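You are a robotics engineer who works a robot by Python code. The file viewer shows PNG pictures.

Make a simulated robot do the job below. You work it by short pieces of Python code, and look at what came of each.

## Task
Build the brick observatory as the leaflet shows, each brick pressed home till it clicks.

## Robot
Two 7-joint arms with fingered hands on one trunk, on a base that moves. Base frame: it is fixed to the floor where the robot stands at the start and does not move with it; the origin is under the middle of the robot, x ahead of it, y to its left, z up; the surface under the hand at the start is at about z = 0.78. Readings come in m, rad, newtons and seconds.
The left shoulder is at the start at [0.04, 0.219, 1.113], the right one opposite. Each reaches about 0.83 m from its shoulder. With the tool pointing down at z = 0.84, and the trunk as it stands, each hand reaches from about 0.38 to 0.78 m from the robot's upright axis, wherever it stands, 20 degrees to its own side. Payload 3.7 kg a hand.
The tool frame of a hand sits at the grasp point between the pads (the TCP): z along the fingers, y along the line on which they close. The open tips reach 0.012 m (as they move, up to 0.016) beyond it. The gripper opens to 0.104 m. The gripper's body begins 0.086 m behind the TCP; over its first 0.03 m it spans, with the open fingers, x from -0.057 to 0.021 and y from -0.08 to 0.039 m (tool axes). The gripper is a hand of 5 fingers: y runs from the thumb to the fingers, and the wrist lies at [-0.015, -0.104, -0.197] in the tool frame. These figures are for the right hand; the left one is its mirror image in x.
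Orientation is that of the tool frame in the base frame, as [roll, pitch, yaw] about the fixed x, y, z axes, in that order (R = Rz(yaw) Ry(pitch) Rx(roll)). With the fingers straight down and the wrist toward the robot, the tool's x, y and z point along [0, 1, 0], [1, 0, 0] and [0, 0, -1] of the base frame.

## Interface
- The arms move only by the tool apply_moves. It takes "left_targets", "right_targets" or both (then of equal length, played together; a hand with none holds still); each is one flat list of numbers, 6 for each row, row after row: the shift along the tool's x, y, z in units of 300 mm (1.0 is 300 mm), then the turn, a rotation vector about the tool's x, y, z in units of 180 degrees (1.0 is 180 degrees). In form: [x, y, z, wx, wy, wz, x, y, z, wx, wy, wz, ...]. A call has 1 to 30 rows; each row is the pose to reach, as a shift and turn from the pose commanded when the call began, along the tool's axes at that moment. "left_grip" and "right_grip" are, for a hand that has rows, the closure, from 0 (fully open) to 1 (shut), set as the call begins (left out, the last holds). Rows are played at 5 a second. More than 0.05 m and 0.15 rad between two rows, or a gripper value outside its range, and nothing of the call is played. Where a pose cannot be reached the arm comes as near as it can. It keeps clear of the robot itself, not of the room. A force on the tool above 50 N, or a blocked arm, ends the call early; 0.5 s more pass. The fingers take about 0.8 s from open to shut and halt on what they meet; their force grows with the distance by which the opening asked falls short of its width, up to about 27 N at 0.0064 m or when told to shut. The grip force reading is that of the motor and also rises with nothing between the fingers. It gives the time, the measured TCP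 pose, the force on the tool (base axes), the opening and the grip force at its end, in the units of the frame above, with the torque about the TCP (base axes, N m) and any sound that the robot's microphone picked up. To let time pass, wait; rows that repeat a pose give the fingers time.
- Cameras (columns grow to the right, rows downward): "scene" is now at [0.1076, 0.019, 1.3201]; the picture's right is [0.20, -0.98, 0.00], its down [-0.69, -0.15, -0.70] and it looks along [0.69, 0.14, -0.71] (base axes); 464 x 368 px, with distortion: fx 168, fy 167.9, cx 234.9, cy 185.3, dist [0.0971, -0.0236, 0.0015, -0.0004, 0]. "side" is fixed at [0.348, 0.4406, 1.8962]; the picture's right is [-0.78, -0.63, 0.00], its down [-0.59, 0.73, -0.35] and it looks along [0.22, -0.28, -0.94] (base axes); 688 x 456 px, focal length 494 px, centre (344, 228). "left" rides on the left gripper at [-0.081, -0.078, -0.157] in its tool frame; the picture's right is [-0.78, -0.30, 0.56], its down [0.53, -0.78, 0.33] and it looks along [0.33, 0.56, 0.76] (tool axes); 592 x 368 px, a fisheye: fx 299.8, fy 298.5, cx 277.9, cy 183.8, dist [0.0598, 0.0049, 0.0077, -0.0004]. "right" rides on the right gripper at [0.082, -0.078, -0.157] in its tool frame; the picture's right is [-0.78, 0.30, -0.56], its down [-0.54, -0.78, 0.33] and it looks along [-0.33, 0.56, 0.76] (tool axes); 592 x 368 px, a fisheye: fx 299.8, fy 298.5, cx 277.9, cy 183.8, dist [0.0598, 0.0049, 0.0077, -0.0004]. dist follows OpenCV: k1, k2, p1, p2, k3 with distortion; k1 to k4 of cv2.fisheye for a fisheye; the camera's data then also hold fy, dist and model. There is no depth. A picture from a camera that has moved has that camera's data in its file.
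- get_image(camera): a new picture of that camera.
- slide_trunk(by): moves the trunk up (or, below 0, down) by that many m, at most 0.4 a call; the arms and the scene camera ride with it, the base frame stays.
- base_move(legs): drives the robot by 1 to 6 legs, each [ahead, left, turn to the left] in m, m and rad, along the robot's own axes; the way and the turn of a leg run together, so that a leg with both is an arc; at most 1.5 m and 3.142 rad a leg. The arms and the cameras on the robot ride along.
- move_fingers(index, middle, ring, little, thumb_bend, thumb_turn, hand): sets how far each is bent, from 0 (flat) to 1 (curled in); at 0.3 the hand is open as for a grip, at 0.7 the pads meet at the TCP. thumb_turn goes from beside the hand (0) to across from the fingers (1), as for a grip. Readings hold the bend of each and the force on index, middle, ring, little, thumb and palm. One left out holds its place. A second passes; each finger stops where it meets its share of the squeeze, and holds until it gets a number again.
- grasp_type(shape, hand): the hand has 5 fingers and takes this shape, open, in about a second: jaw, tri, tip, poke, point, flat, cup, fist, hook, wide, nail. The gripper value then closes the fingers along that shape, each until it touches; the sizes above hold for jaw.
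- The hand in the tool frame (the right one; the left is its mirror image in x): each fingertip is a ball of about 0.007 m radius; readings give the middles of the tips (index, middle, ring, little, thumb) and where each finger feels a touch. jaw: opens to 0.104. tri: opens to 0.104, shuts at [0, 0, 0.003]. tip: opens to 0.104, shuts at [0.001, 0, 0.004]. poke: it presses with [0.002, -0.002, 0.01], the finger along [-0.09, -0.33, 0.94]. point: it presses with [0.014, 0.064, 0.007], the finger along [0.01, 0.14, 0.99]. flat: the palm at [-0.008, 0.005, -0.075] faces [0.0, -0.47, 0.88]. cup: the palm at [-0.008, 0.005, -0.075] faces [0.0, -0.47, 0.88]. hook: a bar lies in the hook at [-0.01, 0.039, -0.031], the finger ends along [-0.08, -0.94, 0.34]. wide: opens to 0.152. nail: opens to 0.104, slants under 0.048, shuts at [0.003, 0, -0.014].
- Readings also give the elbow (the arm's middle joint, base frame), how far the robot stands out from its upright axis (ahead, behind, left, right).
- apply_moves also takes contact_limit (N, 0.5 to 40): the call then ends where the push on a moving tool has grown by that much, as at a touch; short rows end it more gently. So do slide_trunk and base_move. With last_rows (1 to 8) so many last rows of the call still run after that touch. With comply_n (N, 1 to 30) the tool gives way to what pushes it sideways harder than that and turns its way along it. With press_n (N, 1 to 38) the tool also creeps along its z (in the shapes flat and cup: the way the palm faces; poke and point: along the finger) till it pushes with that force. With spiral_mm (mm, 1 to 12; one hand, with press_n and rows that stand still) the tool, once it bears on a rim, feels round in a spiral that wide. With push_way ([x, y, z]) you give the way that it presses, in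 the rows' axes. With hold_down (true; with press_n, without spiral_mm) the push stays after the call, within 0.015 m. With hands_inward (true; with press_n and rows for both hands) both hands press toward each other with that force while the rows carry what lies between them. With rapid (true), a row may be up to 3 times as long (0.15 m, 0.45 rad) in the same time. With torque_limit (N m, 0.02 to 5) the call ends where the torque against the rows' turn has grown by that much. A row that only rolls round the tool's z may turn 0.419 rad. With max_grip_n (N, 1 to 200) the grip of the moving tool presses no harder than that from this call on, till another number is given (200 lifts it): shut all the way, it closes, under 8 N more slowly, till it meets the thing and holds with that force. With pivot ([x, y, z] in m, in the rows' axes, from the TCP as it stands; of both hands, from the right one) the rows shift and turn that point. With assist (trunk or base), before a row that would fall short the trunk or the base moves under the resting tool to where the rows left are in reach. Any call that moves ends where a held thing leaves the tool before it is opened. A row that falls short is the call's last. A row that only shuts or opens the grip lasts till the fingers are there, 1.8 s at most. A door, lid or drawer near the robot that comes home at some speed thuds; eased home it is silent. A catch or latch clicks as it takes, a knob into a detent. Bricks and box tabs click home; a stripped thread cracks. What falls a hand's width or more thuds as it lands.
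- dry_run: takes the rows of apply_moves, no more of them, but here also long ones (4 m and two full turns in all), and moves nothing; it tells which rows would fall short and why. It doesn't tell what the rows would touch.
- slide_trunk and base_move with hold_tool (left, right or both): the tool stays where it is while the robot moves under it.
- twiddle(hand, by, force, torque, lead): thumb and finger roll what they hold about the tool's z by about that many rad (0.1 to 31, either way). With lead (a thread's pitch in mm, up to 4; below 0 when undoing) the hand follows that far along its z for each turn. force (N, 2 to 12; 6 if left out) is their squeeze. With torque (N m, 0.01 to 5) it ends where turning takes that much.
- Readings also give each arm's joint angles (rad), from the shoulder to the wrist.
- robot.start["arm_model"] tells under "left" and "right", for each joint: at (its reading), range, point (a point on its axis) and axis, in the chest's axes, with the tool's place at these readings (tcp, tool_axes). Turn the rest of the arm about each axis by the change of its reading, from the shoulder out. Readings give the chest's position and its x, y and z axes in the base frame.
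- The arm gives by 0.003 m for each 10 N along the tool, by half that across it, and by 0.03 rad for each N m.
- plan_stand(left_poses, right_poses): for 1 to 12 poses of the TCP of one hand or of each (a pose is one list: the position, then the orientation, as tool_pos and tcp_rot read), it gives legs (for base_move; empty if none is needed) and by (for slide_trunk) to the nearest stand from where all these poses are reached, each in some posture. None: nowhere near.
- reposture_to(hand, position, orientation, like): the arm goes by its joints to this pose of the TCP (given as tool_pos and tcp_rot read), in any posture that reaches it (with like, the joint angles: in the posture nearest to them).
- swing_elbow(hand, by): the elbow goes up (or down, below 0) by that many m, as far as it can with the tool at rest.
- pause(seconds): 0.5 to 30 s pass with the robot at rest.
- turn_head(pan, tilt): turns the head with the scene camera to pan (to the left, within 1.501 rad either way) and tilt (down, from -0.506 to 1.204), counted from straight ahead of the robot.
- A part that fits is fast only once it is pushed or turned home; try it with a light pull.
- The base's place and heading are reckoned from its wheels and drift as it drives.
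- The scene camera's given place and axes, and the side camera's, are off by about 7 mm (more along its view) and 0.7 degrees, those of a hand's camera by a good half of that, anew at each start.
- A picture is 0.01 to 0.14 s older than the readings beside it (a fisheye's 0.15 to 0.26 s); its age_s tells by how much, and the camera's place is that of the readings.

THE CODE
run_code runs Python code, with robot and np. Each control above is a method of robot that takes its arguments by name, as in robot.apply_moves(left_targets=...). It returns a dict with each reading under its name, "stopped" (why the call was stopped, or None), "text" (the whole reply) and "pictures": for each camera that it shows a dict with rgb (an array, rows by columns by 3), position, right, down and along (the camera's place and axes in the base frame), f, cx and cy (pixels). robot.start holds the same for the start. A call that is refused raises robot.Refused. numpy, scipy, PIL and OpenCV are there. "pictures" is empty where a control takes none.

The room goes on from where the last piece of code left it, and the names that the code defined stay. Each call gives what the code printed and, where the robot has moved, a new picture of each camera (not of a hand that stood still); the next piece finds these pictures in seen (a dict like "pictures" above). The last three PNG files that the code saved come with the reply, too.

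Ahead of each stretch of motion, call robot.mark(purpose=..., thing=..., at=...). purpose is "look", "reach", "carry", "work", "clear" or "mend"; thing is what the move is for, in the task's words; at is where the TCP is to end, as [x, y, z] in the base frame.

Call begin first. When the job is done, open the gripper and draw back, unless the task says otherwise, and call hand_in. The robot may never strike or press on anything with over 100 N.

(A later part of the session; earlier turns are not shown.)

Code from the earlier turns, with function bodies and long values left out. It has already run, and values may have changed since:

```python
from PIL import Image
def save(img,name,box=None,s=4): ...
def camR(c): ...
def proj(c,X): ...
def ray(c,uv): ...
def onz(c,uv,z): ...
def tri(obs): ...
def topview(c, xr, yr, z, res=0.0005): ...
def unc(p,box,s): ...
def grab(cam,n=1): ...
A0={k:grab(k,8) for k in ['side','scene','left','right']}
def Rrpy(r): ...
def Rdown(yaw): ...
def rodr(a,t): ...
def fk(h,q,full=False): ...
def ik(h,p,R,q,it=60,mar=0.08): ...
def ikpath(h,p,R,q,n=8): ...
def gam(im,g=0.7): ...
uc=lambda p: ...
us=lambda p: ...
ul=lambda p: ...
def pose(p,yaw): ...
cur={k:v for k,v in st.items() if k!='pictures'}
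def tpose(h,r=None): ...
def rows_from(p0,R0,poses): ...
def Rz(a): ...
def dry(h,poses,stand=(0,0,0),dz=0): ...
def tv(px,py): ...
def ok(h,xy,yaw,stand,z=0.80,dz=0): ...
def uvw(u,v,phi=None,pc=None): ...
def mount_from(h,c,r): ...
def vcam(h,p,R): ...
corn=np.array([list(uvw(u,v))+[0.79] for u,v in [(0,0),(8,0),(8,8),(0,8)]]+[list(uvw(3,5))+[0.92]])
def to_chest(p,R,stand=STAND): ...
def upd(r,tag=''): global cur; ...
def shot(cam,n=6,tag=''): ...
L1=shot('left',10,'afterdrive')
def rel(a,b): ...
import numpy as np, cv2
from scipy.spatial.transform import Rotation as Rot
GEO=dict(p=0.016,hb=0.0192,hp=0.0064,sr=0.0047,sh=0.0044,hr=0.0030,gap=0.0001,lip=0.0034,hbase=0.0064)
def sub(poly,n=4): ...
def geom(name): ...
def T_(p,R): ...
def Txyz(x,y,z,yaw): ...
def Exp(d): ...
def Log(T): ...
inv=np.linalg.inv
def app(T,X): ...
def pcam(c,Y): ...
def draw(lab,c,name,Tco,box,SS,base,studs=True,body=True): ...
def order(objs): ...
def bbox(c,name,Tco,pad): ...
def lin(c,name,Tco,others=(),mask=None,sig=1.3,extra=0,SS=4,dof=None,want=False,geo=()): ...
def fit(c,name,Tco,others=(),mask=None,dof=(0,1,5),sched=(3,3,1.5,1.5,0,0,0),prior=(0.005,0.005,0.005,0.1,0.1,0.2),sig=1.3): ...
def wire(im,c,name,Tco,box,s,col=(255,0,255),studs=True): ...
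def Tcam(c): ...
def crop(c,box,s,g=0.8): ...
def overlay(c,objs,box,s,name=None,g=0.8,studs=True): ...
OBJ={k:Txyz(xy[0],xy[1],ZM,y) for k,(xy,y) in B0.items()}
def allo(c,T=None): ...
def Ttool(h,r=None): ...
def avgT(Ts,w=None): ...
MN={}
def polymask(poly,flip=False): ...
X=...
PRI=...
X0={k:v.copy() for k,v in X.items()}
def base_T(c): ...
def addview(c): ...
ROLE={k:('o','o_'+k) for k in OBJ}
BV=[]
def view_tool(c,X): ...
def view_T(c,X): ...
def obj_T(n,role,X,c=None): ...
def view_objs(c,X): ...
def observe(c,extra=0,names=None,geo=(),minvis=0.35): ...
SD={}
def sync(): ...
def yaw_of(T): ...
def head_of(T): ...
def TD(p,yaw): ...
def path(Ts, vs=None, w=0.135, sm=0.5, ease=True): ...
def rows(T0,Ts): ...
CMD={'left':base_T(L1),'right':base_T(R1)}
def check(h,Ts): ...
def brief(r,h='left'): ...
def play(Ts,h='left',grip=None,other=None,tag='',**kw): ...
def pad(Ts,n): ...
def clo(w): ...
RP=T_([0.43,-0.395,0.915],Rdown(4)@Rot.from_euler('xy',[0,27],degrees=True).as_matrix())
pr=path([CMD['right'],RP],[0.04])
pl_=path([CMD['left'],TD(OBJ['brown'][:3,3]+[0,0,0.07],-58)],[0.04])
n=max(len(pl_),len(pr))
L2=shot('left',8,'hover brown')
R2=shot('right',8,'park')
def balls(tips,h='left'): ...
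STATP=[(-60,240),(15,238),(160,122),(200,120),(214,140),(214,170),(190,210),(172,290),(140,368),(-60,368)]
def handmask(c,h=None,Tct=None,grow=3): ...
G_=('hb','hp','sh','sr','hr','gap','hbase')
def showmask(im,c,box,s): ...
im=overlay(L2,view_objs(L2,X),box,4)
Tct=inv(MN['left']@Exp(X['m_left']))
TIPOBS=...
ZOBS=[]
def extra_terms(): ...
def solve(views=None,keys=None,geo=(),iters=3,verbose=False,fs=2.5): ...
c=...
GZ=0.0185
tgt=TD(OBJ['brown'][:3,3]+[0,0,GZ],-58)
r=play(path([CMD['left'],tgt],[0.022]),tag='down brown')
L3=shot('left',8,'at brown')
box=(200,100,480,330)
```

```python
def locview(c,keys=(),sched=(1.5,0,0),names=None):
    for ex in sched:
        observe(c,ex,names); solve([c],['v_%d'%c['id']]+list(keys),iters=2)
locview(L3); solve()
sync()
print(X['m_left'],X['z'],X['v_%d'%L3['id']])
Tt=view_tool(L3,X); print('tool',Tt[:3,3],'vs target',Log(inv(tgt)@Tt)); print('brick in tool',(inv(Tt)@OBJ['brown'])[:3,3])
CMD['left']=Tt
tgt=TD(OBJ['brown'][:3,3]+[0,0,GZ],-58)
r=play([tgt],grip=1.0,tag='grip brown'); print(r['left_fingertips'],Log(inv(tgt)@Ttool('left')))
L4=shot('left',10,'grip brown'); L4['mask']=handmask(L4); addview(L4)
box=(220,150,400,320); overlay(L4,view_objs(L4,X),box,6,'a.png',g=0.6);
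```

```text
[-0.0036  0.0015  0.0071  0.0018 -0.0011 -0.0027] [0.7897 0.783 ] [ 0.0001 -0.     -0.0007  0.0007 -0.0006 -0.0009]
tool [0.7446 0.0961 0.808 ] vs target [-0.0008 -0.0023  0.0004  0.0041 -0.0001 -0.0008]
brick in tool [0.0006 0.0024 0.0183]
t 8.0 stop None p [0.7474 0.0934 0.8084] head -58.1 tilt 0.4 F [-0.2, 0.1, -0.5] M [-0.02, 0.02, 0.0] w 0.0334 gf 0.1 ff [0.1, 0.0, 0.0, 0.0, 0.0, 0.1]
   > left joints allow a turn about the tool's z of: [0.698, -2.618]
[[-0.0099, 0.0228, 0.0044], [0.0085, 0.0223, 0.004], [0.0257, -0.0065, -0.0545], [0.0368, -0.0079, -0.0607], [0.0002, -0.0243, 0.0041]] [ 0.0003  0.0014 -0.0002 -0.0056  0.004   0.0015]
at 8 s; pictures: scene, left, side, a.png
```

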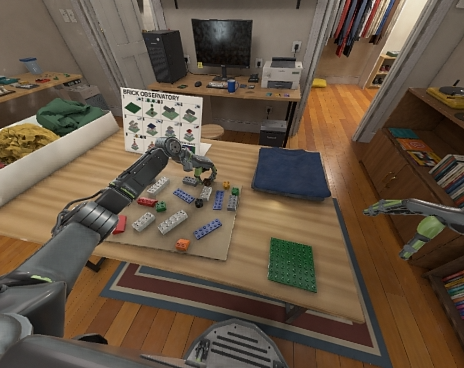

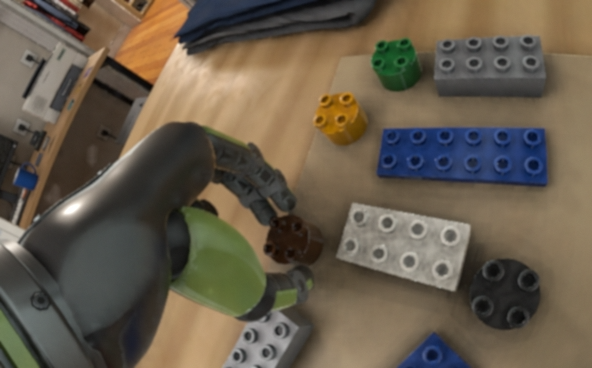

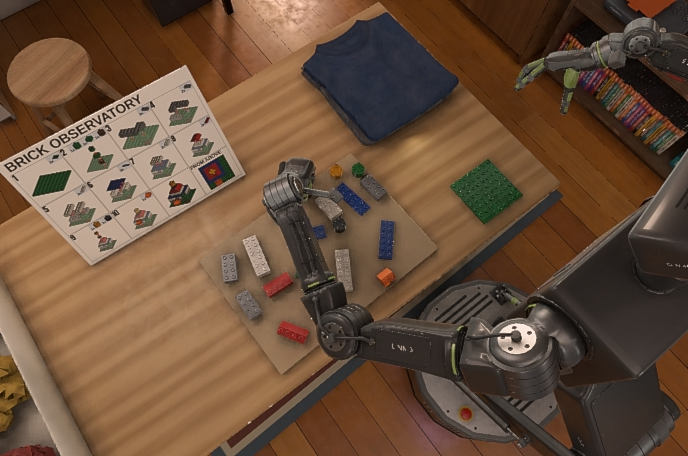

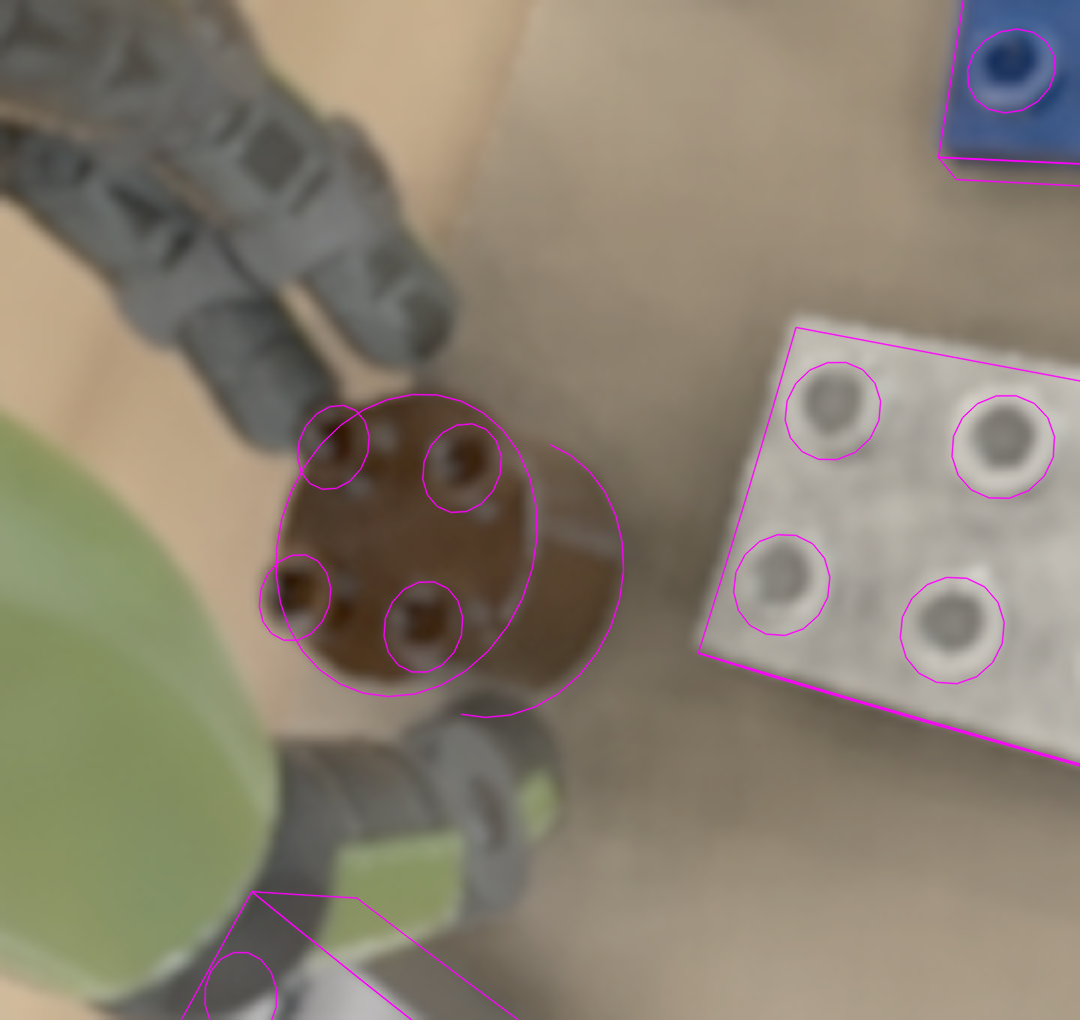

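```python
BV.remove(L4)
r=upd(robot.pause(seconds=0.5)); brief(r); print(r['left_fingertips'],r['left_bend'])
print([ln for ln in r['text'].split('\n') if 'touch' in ln])
L4=shot('left',10,'grip brown'); L4['mask']=handmask(L4); addview(L4)
box=(220,150,400,320); overlay(L4,view_objs(L4,X),box,5,'a.png',g=0.6);
```

```text
Traceback (most recent call last):
  File "code24", line 2, in <module>
    BV.remove(L4)
    ~~~~~~~~~^^^^
ValueError: The truth value of an array with more than one element is ambiguous. Use a.any() or a.all()
at 8 s; pictures: none, as the robot has not moved
```

```python
BV[:]=[c for c in BV if c is not L4]
r=upd(robot.pause(seconds=0.5)); brief(r); print(r['left_fingertips'],r['left_bend'])
print([ln for ln in r['text'].split('\n') if 'touch' in ln])
L4=shot('left',10,'grip brown'); L4['mask']=handmask(L4); addview(L4)
box=(220,150,400,320); overlay(L4,view_objs(L4,X),box,5,'a.png',g=0.6);
```

```text
t 8.6 stop None p [0.748  0.0941 0.8102] head -58.1 tilt 0.5 F [0.4, 0.5, 2.5] M [0.01, -0.01, 0.01] w 0.0155 gf 0.0 ff [0.1, 0.0, 0.1, 0.1, 0.0, 0.0]
   > left_mean force: [0.25, -0.11, 1.63]
   > right_mean force: [0.17, 0.1, 0.18]
[[-0.0108, 0.0178, 0.0054], [0.0087, 0.0133, 0.0053], [0.0255, -0.0071, -0.0564], [0.0368, -0.0079, -0.0607], [0.0, -0.0203, 0.0042]] [0.61, 0.65, 0.95, 0.96, 0.63, 1.0]
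[]
at 9 s; pictures: scene, left, side, a.png
```

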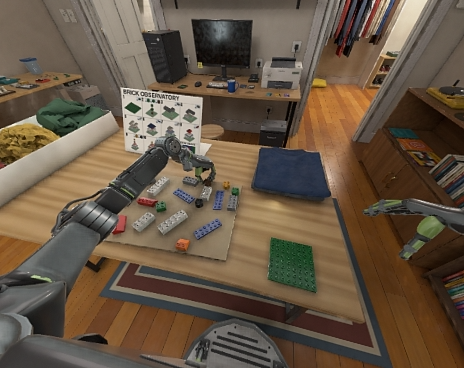

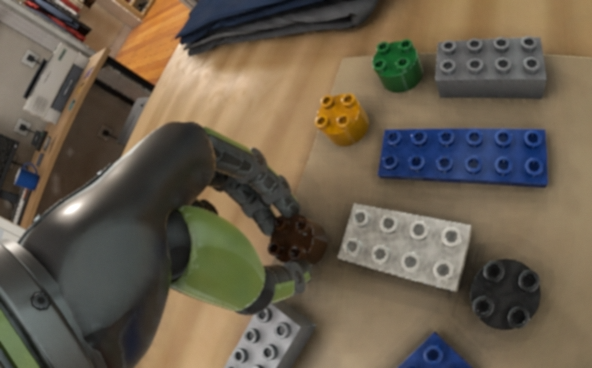

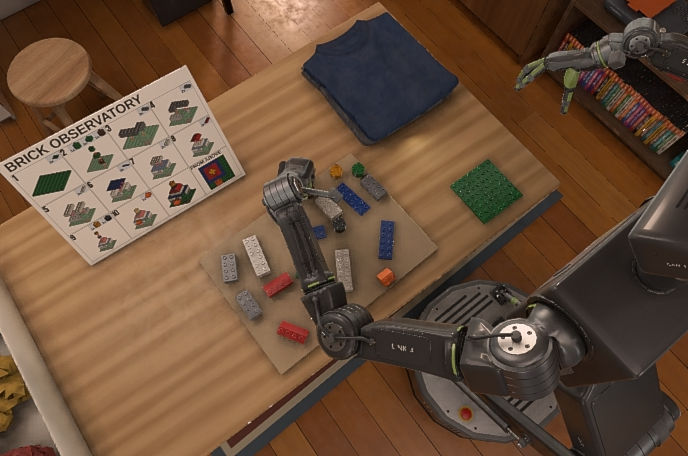

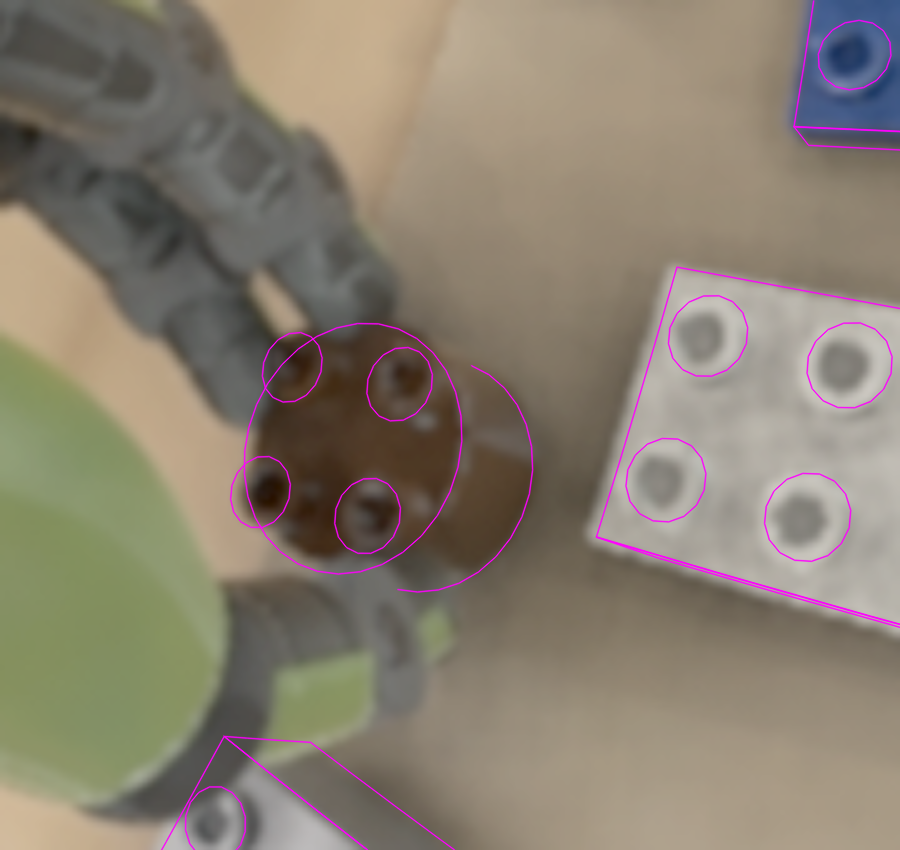

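```python
print(r['text'][:900])
rr=robot.dry_run(left_targets=[0]*6); print(rr['text'])
Lx=grab('left',10); Rx=grab('right',10); Cx=grab('scene',3)
print(Lx['position'],L4['position'],Lx['age_s'])
a=crop(Lx,(230,160,360,320),6,0.5); b=crop(Rx,(40,0,170,80),6,0.6); c_=crop(Cx,(170,140,235,180+40),6,0.7)
im=np.zeros((960,780*2,3),np.uint8); im[:,:780]=a; im[:480,780:]=b; im[480:,780:780+390]=c_
Image.fromarray(im).save('a.png')
```

```text
time: 8.6
left_tool_pos: [0.748, 0.0941, 0.8102]
left_tcp_rot: [3.133, -0.004, 0.557]
left_wrist_force: [0.4, 0.5, 2.5]
left_mean force: [0.25, -0.11, 1.63]
left_torque: [0.01, -0.01, 0.01]
left_grip_width: 0.0155
left_grip_force: 0.0
left_shape: tri
left_bend: [0.61, 0.65, 0.95, 0.96, 0.63, 1.0]
left_finger forces: [0.1, 0.0, 0.1, 0.1, 0.0, 0.0]
left_fingertips: [[-0.0108, 0.0178, 0.0054], [0.0087, 0.0133, 0.0053], [0.0255, -0.0071, -0.0564], [0.0368, -0.0079, -0.0607], [0.0, -0.0203, 0.0042]]
left_joint angles: [0.916, 0.625, -0.667, 1.204, 1.223, -1.194, -0.534]
left_elbow: [0.442, 0.3197, 0.9641]
right_tool_pos: [0.4274, -0.3965, 0.9157]
right_tcp_rot: [3.137, -0.475, 1.643]
right_wrist_force: [-0.3, 0.2, 0.8]
right_mean force: [0.17, 0.1, 0.18]
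right_torque: [0.04, 0.02, 0.02]
right_grip_width: 0.1038
right_grip_force: 0.1
right_shape: jaw
right_bend: [0.3, 0.3, 0.3, 0.3, 0.3, 0.97]
every row is in reach
left fingertips at the last pose, as now bent (base frame): [[0.748, 0.072, 0.803], [0.761, 0.086, 0.803], [0.764, 0.112, 0.864], [0.774, 0.119, 0.869], [0.736, 0.11, 0.804]]
[0.6377 0.1187 0.964 ] [0.6377 0.1187 0.964 ] 0.153
at 9 s; pictures: scene, side, a.png
```

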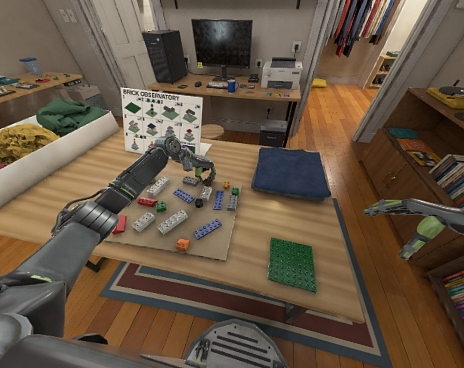

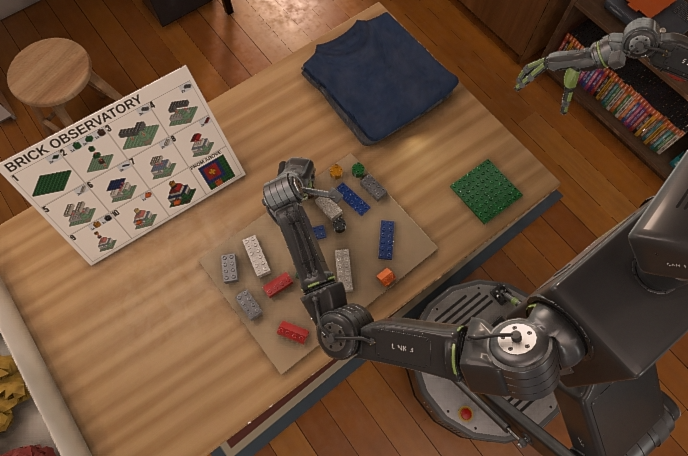

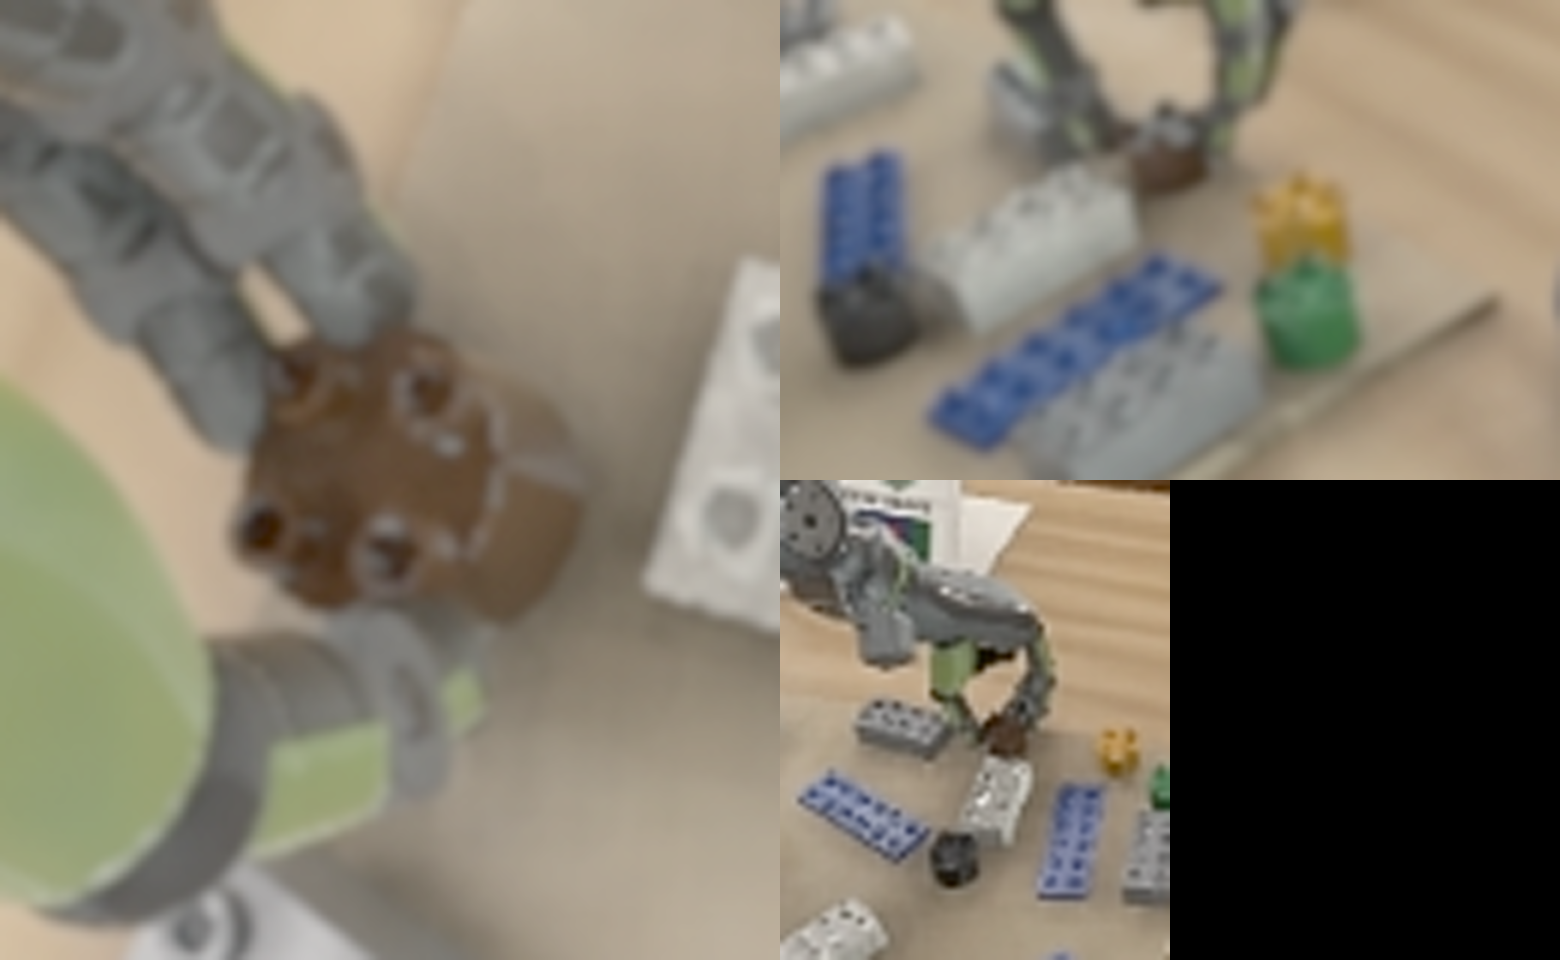

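```python
r=upd(robot.pause(seconds=0.6)); brief(r); print(r['left_fingertips'],r['left_bend'])
Lx=grab('left',10); Rx=grab('right',10)
a=crop(Lx,(230,160,360,320),5,0.5); b=crop(Rx,(70,0,150,80),10,0.6)
Image.fromarray(np.hstack([a,b])).save('a.png')
```

```text
t 9.2 stop None p [0.747  0.0927 0.8078] head -58.0 tilt 0.2 F [0.5, -0.1, 0.1] M [0.03, -0.03, 0.0] w 0.0105 gf 0.1 ff [0.0, 0.0, 0.0, 0.0, 0.0, 0.0]
   > left_mean force: [0.04, -0.42, 0.24]
   > right_mean force: [0.23, 0.21, -0.28]
[[-0.0086, 0.0133, 0.0044], [0.0089, 0.0056, 0.0034], [0.0255, -0.0071, -0.0564], [0.0375, -0.0078, -0.0612], [0.0005, -0.0137, 0.0024]] [0.66, 0.71, 0.95, 0.96, 0.64, 1.0]
at 9 s; pictures: scene, left, side, a.png
```

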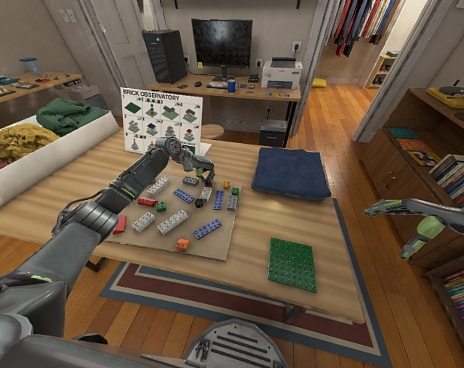

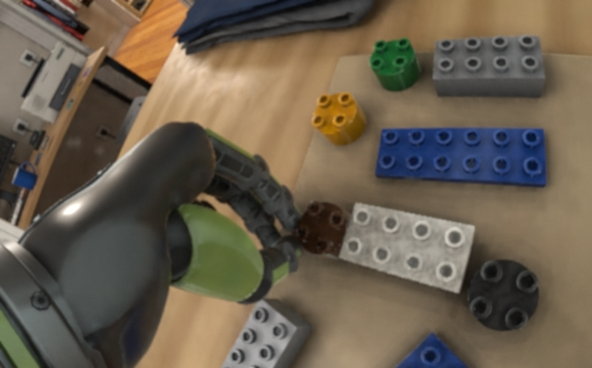

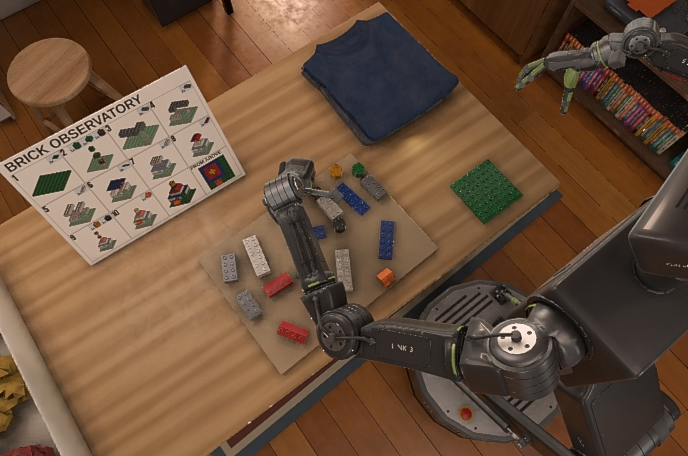

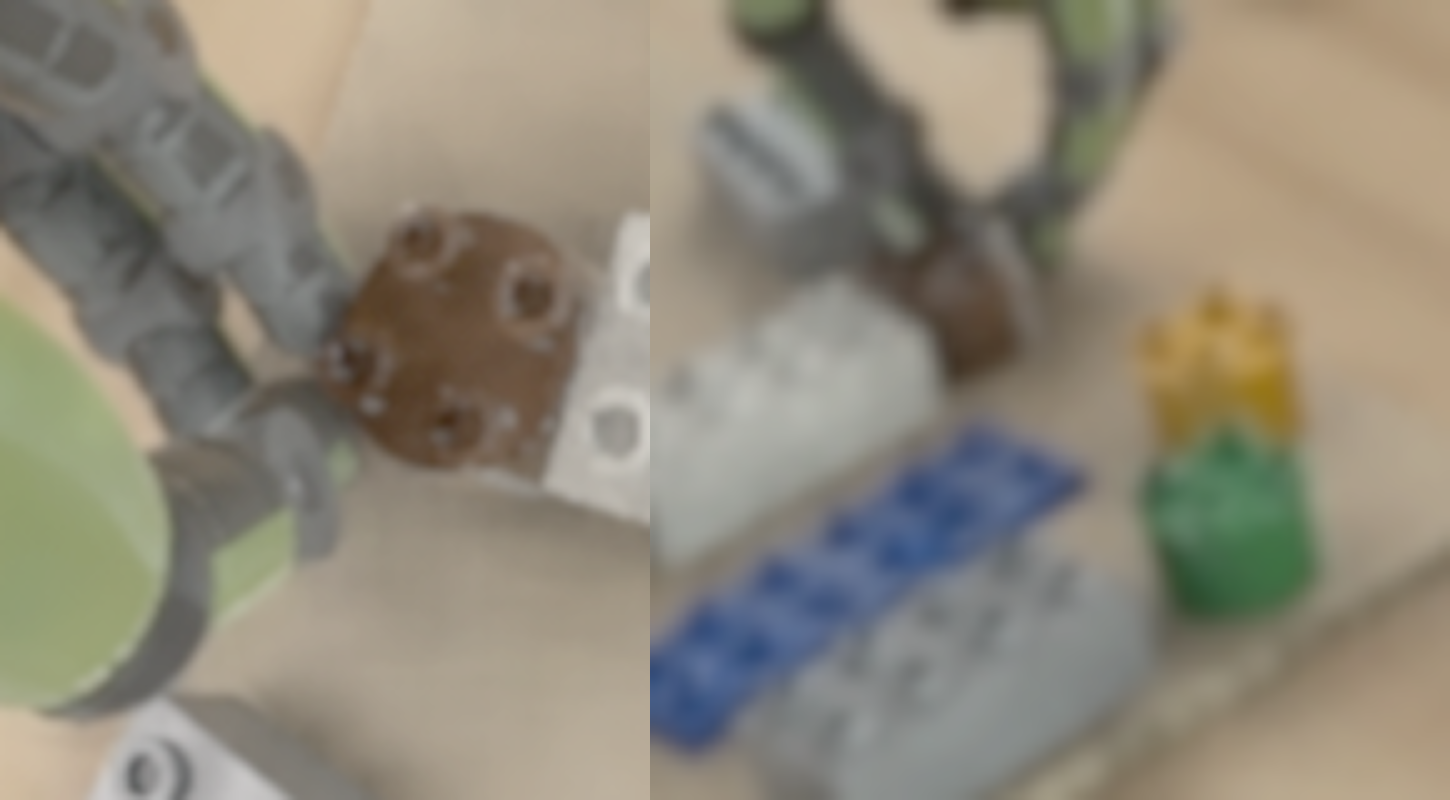

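```python
BV[:]=[c for c in BV if c is not L4]
def newkey(n,T=None,pri=(.01,.01,.3)):
    k='o_%s_%d'%(n,len(X)); T=OBJ[n] if T is None else T
    X[k]=np.r_[T[:2,3],np.radians(yaw_of(T))]; X0[k]=X[k].copy(); PRI[k]=list(pri); ROLE[n]=('o',k); return k
Tt=Ttool('left'); T=OBJ['brown'].copy(); T[:2,3]=app(Tt,[-0.020,-0.003,0.018])[:2]
L5=shot('left',10,'popped'); L5['mask']=handmask(L5)
Tc=base_T(L5)@MN['left']@Exp(X['m_left']); 
# start from the pixel of the brick's top
d=Tc[:3,:3]@(camR(L5).T@ray(L5,unc((460,335),(230,160),5))[0]); p=Tc[:3,3]+d*(X['z'][0]+0.0192-Tc[2,3])/d[2]; T=Txyz(p[0],p[1],X['z'][0],-15)
k1=newkey('brown',T); k2=newkey('w4F'); addview(L5)
locview(L5,[k1,k2],sched=(2,1,0,0,0)); sync()
print(X[k1],SD[k1],X[k2],X['o_w4F'],X['o_brown'])
box=(240,160,400,300); overlay(L5,view_objs(L5,X),box,6,'a.png',g=0.6);
print((inv(view_tool(L5,X))@OBJ['brown'])[:3,3], (inv(OBJ['w4F'])@OBJ['brown'])[:3,3])
# the picture during the squeeze
k3=newkey('brown',obj_T('brown',('o','o_brown'),X)); L4['objs']['brown']=ROLE['brown']; ROLE['brown']=('o',k1)
locview(L4,[k3]); print('squeeze',(inv(view_tool(L4,X))@obj_T('brown',('o',k3),X))[:3,3],view_tool(L4,X)[:3,3])
```

```text
[ 0.7228  0.086  -0.4026] [0.0002 0.0001 0.0128] [ 0.6753  0.0931 -0.2027] [ 0.678   0.0933 -0.1906] [ 0.7464  0.0945 -0.0975]
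[-0.0245 -0.0064  0.0173] [0.0479 0.0026 0.    ]
squeeze [-0.0029 -0.0014  0.0195] [0.748  0.0941 0.8092]
at 9 s; pictures: a.png
```

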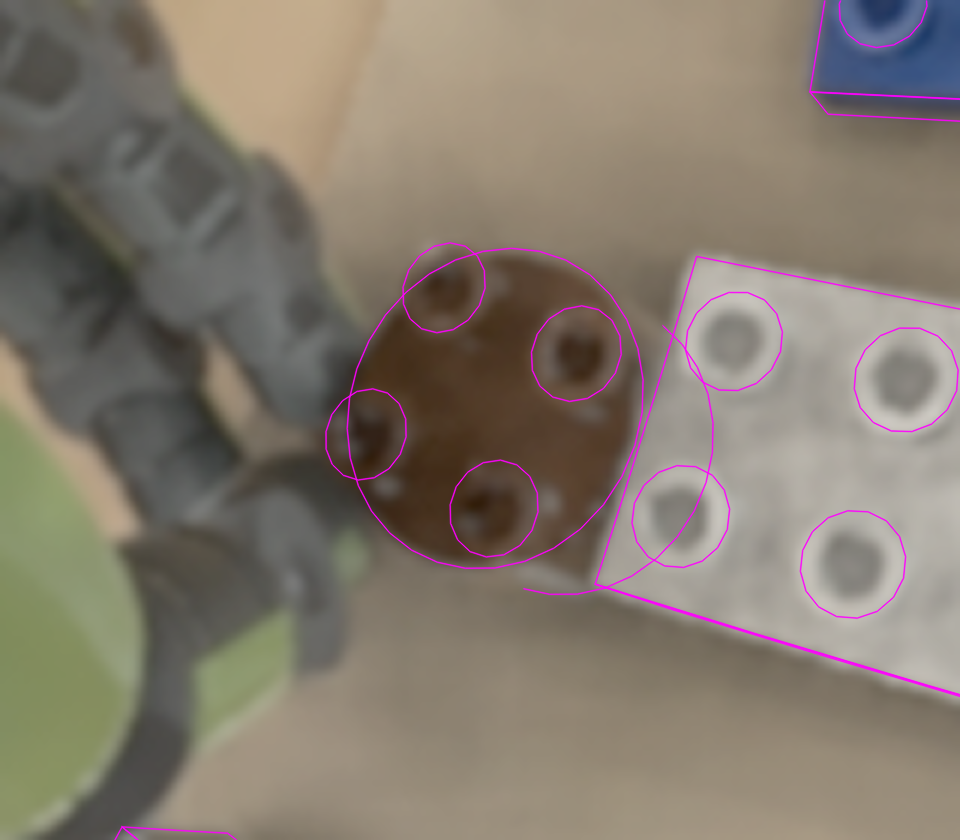

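```python
robot.mark(purpose='mend',thing='brown round brick',at=[float(x) for x in OBJ['brown'][:3,3]+[0,0,0.017]])
CMD['left']=view_tool(L5,X); T0=CMD['left']
p1=T0[:3,3]+T0[:3,0]*0.002+[0,0,0.03]
Ts=path([T0,TD(p1,-58),TD(OBJ['brown'][:3,3]+[0,0,0.062],-90)],[0.022,0.03]); print(check('left',Ts))
r=play(Ts,grip=clo(0.03),tag='up')
r=upd(robot.grasp_type(shape='tip',hand='left')); brief(r); print(r['left_fingertips'],r['left_bend'])
L6=shot('left',8,'hover brown 2'); L6['mask']=handmask(L6); addview(L6)
locview(L6,[ROLE['brown'][1],ROLE['w4F'][1]],sched=(2,0,0)); solve(); sync()
print(X['m_left'],SD['m_left'],X['z'],X[ROLE['brown'][1]],X['v_%d'%L6['id']], Log(inv(Ts[-1])@view_tool(L6,X)))
box=(160,75,530,368); im=overlay(L6,view_objs(L6,X),box,3); showmask(im,L6,box,3); Image.fromarray(im).save('a.png')
```

```text
every row is in reach
t 11.4 stop None p [0.7217 0.086  0.8523] head -90.0 tilt 0.1 F [0.7, 0.2, 0.9] M [-0.03, -0.02, -0.02] w 0.0292 gf 0.1 ff [0.0, 0.1, 0.0, 0.1, 0.0, 0.1]
   > left joints allow a turn about the tool's z of: [0.524, -2.443]
t 12.3 stop None p [0.7217 0.0862 0.8523] head -89.8 tilt 0.2 F [0.3, 0.7, 0.0] M [0.0, -0.01, 0.0] w 0.0979 gf 0.1 ff [0.0, 0.1, 0.1, 0.1, 0.0, 0.0]
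[[-0.0002, 0.0577, 0.0033], [0.0092, -0.0043, -0.0441], [0.0246, -0.0068, -0.0551], [0.0358, -0.008, -0.0609], [-0.0004, -0.0577, 0.0018]] [0.31, 0.91, 0.95, 0.96, 0.34, 0.98]
[-0.0037  0.0014  0.0069  0.0009 -0.0007 -0.0027] [0.0005 0.0005 0.001  0.0013 0.001  0.0016] [0.7896 0.783 ] [ 0.7219  0.0862 -0.3927] [ 0.0002  0.0002 -0.0001  0.0016 -0.0008 -0.0009] [-0.0001 -0.0002 -0.0006 -0.0008 -0.0018 -0.0039]
at 12 s; pictures: scene, left, side, a.png
```

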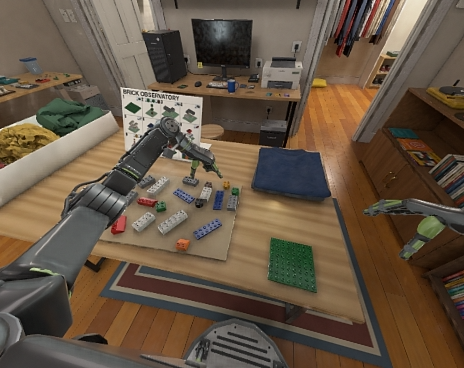

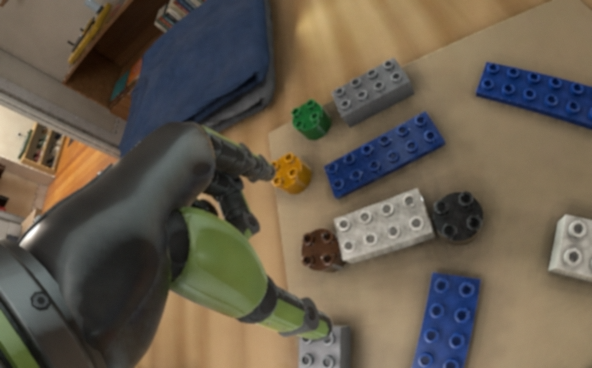

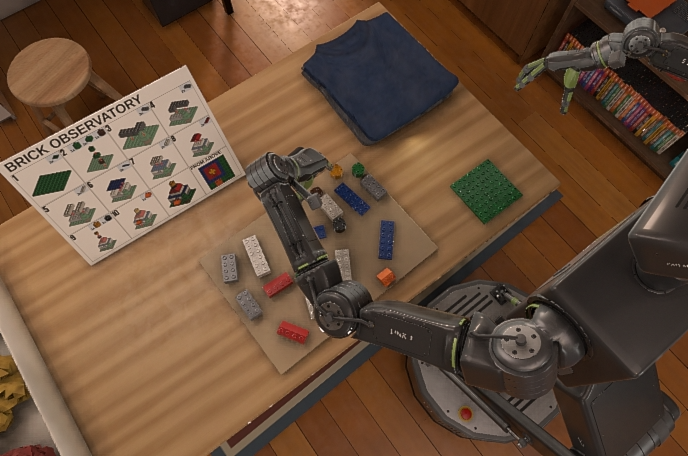

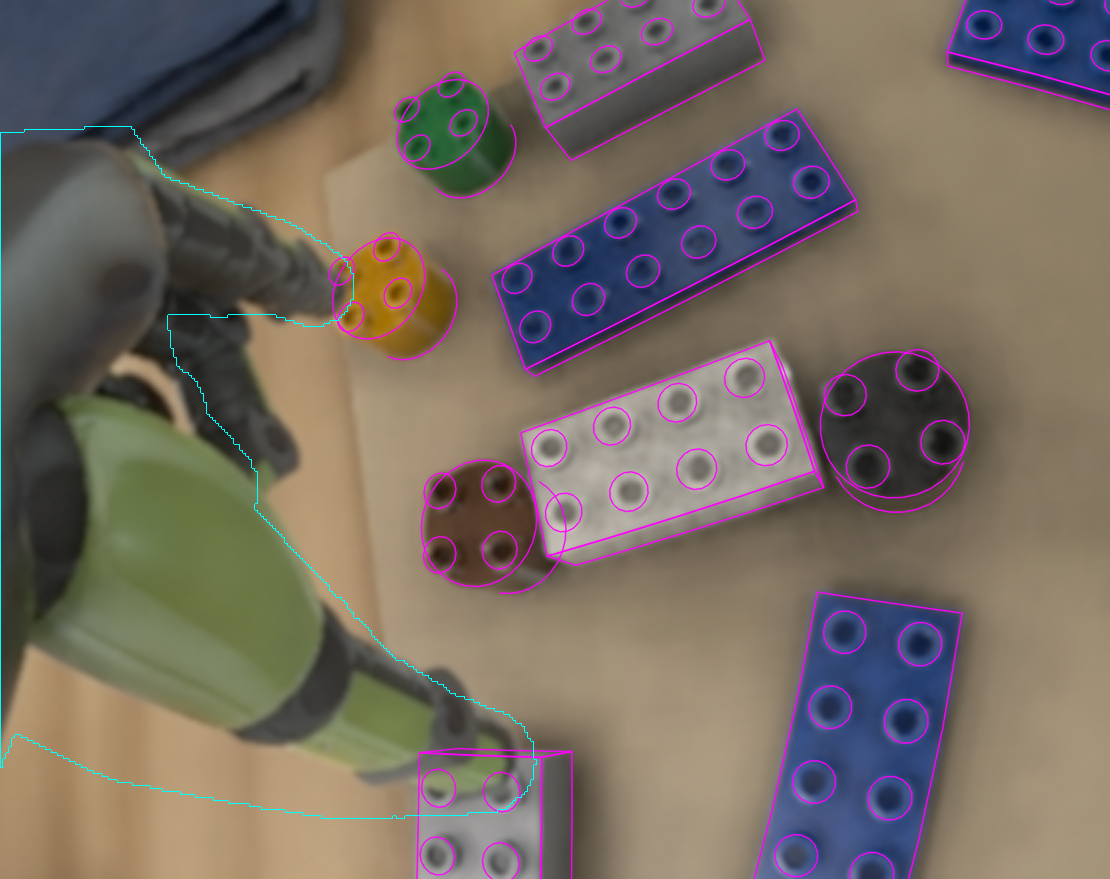

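```python
_balls=balls
def balls(tips,h='left'):
    tips=np.array(tips,float)
    if tips[1,2]<-0.03:
        B=_balls(np.array([tips[0],tips[0],tips[2],tips[3],tips[4]]),h); x,y,z=tips[1]
        return np.r_[B,[[x,yy,zz,0.009] for yy,zz in [(0.028,-0.06),(0.026,-0.047),(0.024,-0.034),(0.014,-0.033),(0.005,-0.036),(y,z)]]]
    return _balls(tips,h)
CMD['left']=view_tool(L6,X); T0=CMD['left']
tgt=TD(OBJ['brown'][:3,3]+[0,0,0.0168],-90); mid=TD(OBJ['brown'][:3,3]+[0,0,0.044],-90)
Ts=path([T0,mid,tgt],[0.005,0.011]); print(len(Ts))
r=play(Ts,grip=clo(0.044),tag='down'); print(r['left_fingertips'])
L7=shot('left',8,'at brown 2'); L7['mask']=handmask(L7); addview(L7); locview(L7,[ROLE['brown'][1]],sched=(1,0)); sync()
Tt=view_tool(L7,X); print('brick in tool',(inv(Tt)@OBJ['brown'])[:3,3],'tool vs target',Log(inv(tgt)@Tt))
box=(220,150,400,320); overlay(L7,view_objs(L7,X),box,4,'a.png',g=0.6);
```

```text
9
t 14.6 stop None p [0.7234 0.0848 0.8049] head -90.3 tilt 0.1 F [0.2, -0.5, -0.2] M [-0.02, 0.03, 0.0] w 0.0427 gf 0.0 ff [0.0, 0.1, 0.0, 0.1, 0.0, 0.1]
   > left joints allow a turn about the tool's z of: [0.524, -3.491]
[[0.0, 0.0285, 0.0042], [0.0089, -0.0042, -0.0468], [0.0246, -0.0068, -0.0551], [0.0362, -0.009, -0.0624], [0.0002, -0.0304, 0.003]]
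brick in tool [-0.001  -0.0009  0.0166] tool vs target [ 0.0005  0.0006  0.0002  0.0007 -0.004   0.0059]
at 15 s; pictures: scene, left, side, a.png
```

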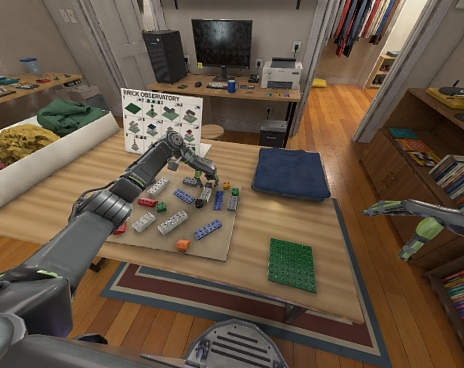

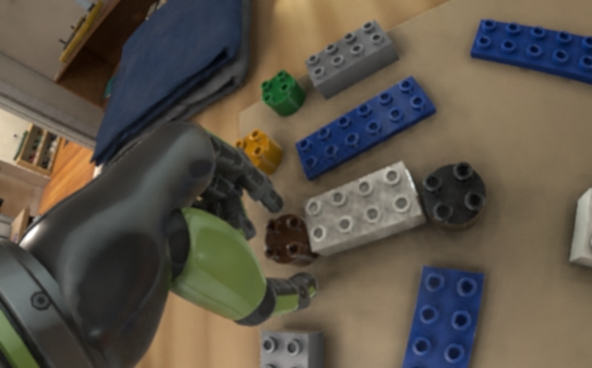

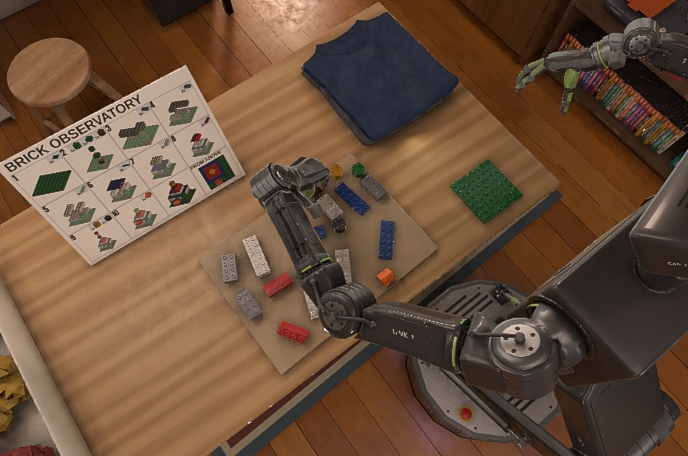

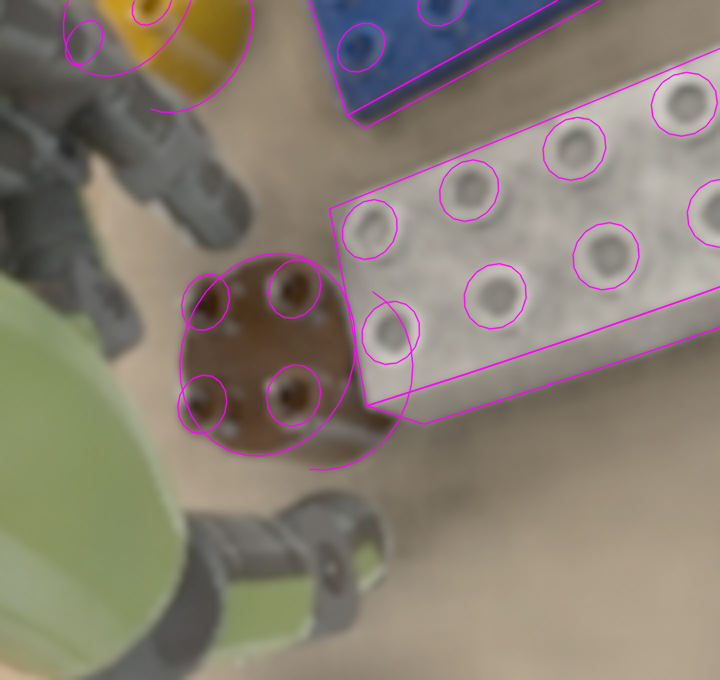

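```python
def shut(n,h='left',**kw):
    r=upd(robot.apply_moves(**{h+'_targets':[0]*6,h+'_grip':1.0},max_grip_n=n,**kw),'shut'); brief(r,h); print(np.array(r[h+'_fingertips'])[[0,1,4]].tolist(),r[h+'_bend']); return r
CMD['left']=Tt
r=shut(10)
L8=shot('left',10,'grip brown 2'); L8['mask']=handmask(L8); addview(L8)
k=newkey('brown'); L8['objs']['brown']=ROLE['brown']; locview(L8,[k],sched=(1,0,0)); sync()
Tt=view_tool(L8,X); print('brick in tool',(inv(Tt)@OBJ['brown'])[:3,3],X[k])
box=(220,150,400,320); overlay(L8,view_objs(L8,X),box,4,'a.png',g=0.6);
```

```text
t 15.9 stop None p [0.7235 0.0849 0.8047] head -90.3 tilt 0.1 F [-0.1, 0.2, 0.0] M [0.0, 0.02, -0.01] w 0.0118 gf 0.0 ff [0.0, 0.1, 0.0, 0.0, 0.1, 0.0]
   > left_mean force: [0.18, 0.15, 0.36]
   > right_mean force: [0.09, 0.26, -0.25]
   > left joints allow a turn about the tool's z of: [0.524, -3.491]
[[0.0003, 0.0121, 0.0037], [0.0086, -0.0041, -0.0471], [0.0001, -0.0138, 0.0031]] [0.66, 0.93, 0.95, 0.96, 0.66, 1.0]
brick in tool [-0.0007 -0.0013  0.0163] [ 0.7213  0.0865 -0.3957]
at 16 s; pictures: scene, left, side, a.png
```

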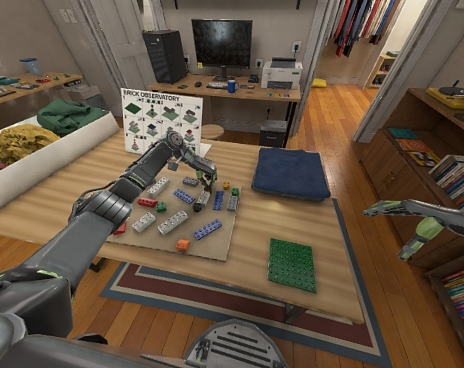

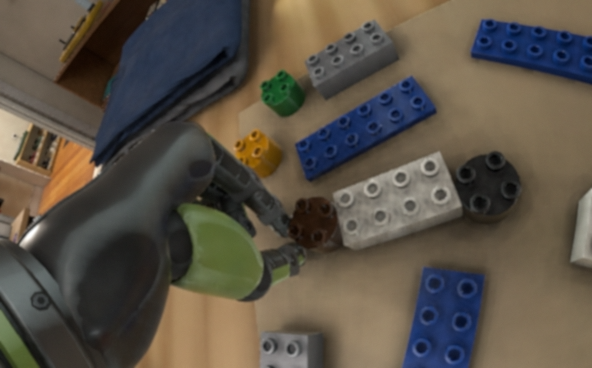

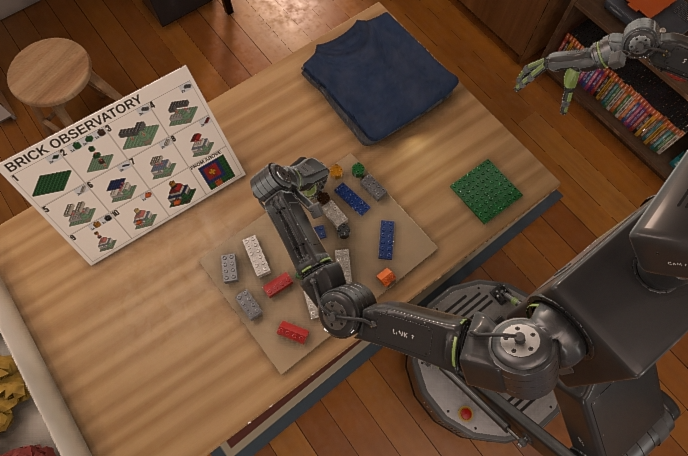

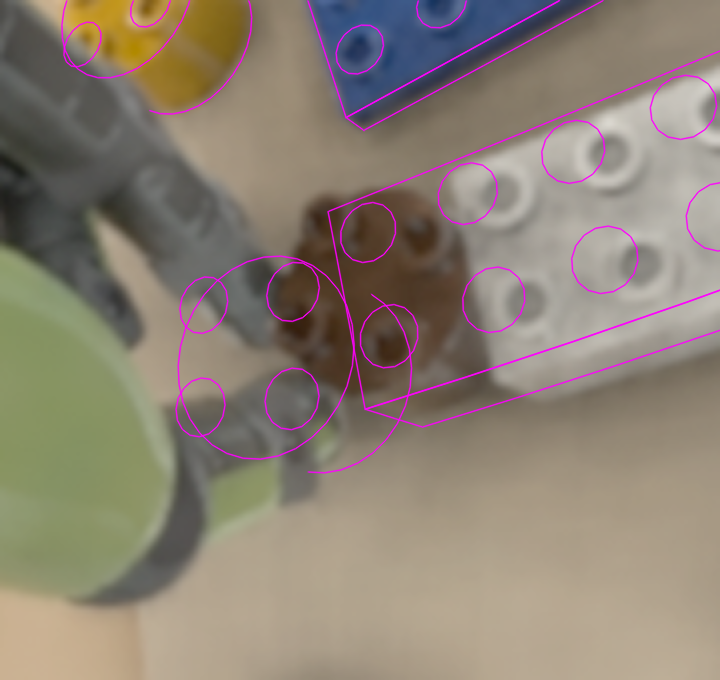

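```python
BV[:]=[c for c in BV if c is not L8]
ks=[]
for n,d in (('brown',(-0.021,0.0)),('w4F',(-0.020,0.002)),('black',(-0.019,0.003))):
    T=OBJ[n].copy(); T[:2,3]+=d; ks.append(newkey(n,T))
L9=shot('left',12,'popped 2'); L9['mask']=handmask(L9); addview(L9)
locview(L9,ks,sched=(4,3,2,1,0,0)); sync()
Tt=view_tool(L9,X)
print([X[k] for k in ks],(inv(Tt)@OBJ['brown'])[:3,3])
R3=shot('right',16,'popped 2'); addview(R3); R3['mask']=handmask(R3)|handmask(R3,'left',inv(view_T(R3,X))@Tt); locview(R3,sched=(0,0))
C3=shot('scene',6); addview(C3); C3['mask']=handmask(C3,'left',inv(view_T(C3,X))@Tt,grow=1); locview(C3,sched=(1,0,0))
def tipdraw(im,c,box,s,Tt,tips,idx=(0,4)):
    Tct=inv(view_T(c,X))@Tt
    for tp in np.array(tips)[list(idx)]:
        y=app(Tct,tp); u=(pcam(c,y)-box[:2]+0.5)*s-0.5; cv2.circle(im,(int(u[0]),int(u[1])),int(s*c['f']*0.007/np.linalg.norm(y)),(255,255,0),1)
ims=[]
for c,half,s in ((L9,60,5),(R3,30,10),(C3,20,15)):
    u=pcam(c,app(inv(view_T(c,X))@Tt,[-0.005,0,0.0])).round().astype(int); u=np.maximum(u,half); box=(u[0]-half,u[1]-half,u[0]+half,u[1]+half)
    im=overlay(c,[o for o in view_objs(c,X) if o[0] in('brown','w4F')],box,s,g=0.6,studs=c is L9); tipdraw(im,c,box,s,Tt,cur['left_fingertips']); ims.append(im)
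Image.fromarray(np.hstack(ims)).save('a.png')
```

```text
[array([ 0.7012,  0.0859, -0.6897]), array([ 0.6538,  0.0945, -0.2237]), array([ 0.6101,  0.1195, -0.1569])] [-0.0207 -0.0006  0.0164]
at 16 s; pictures: a.png
```

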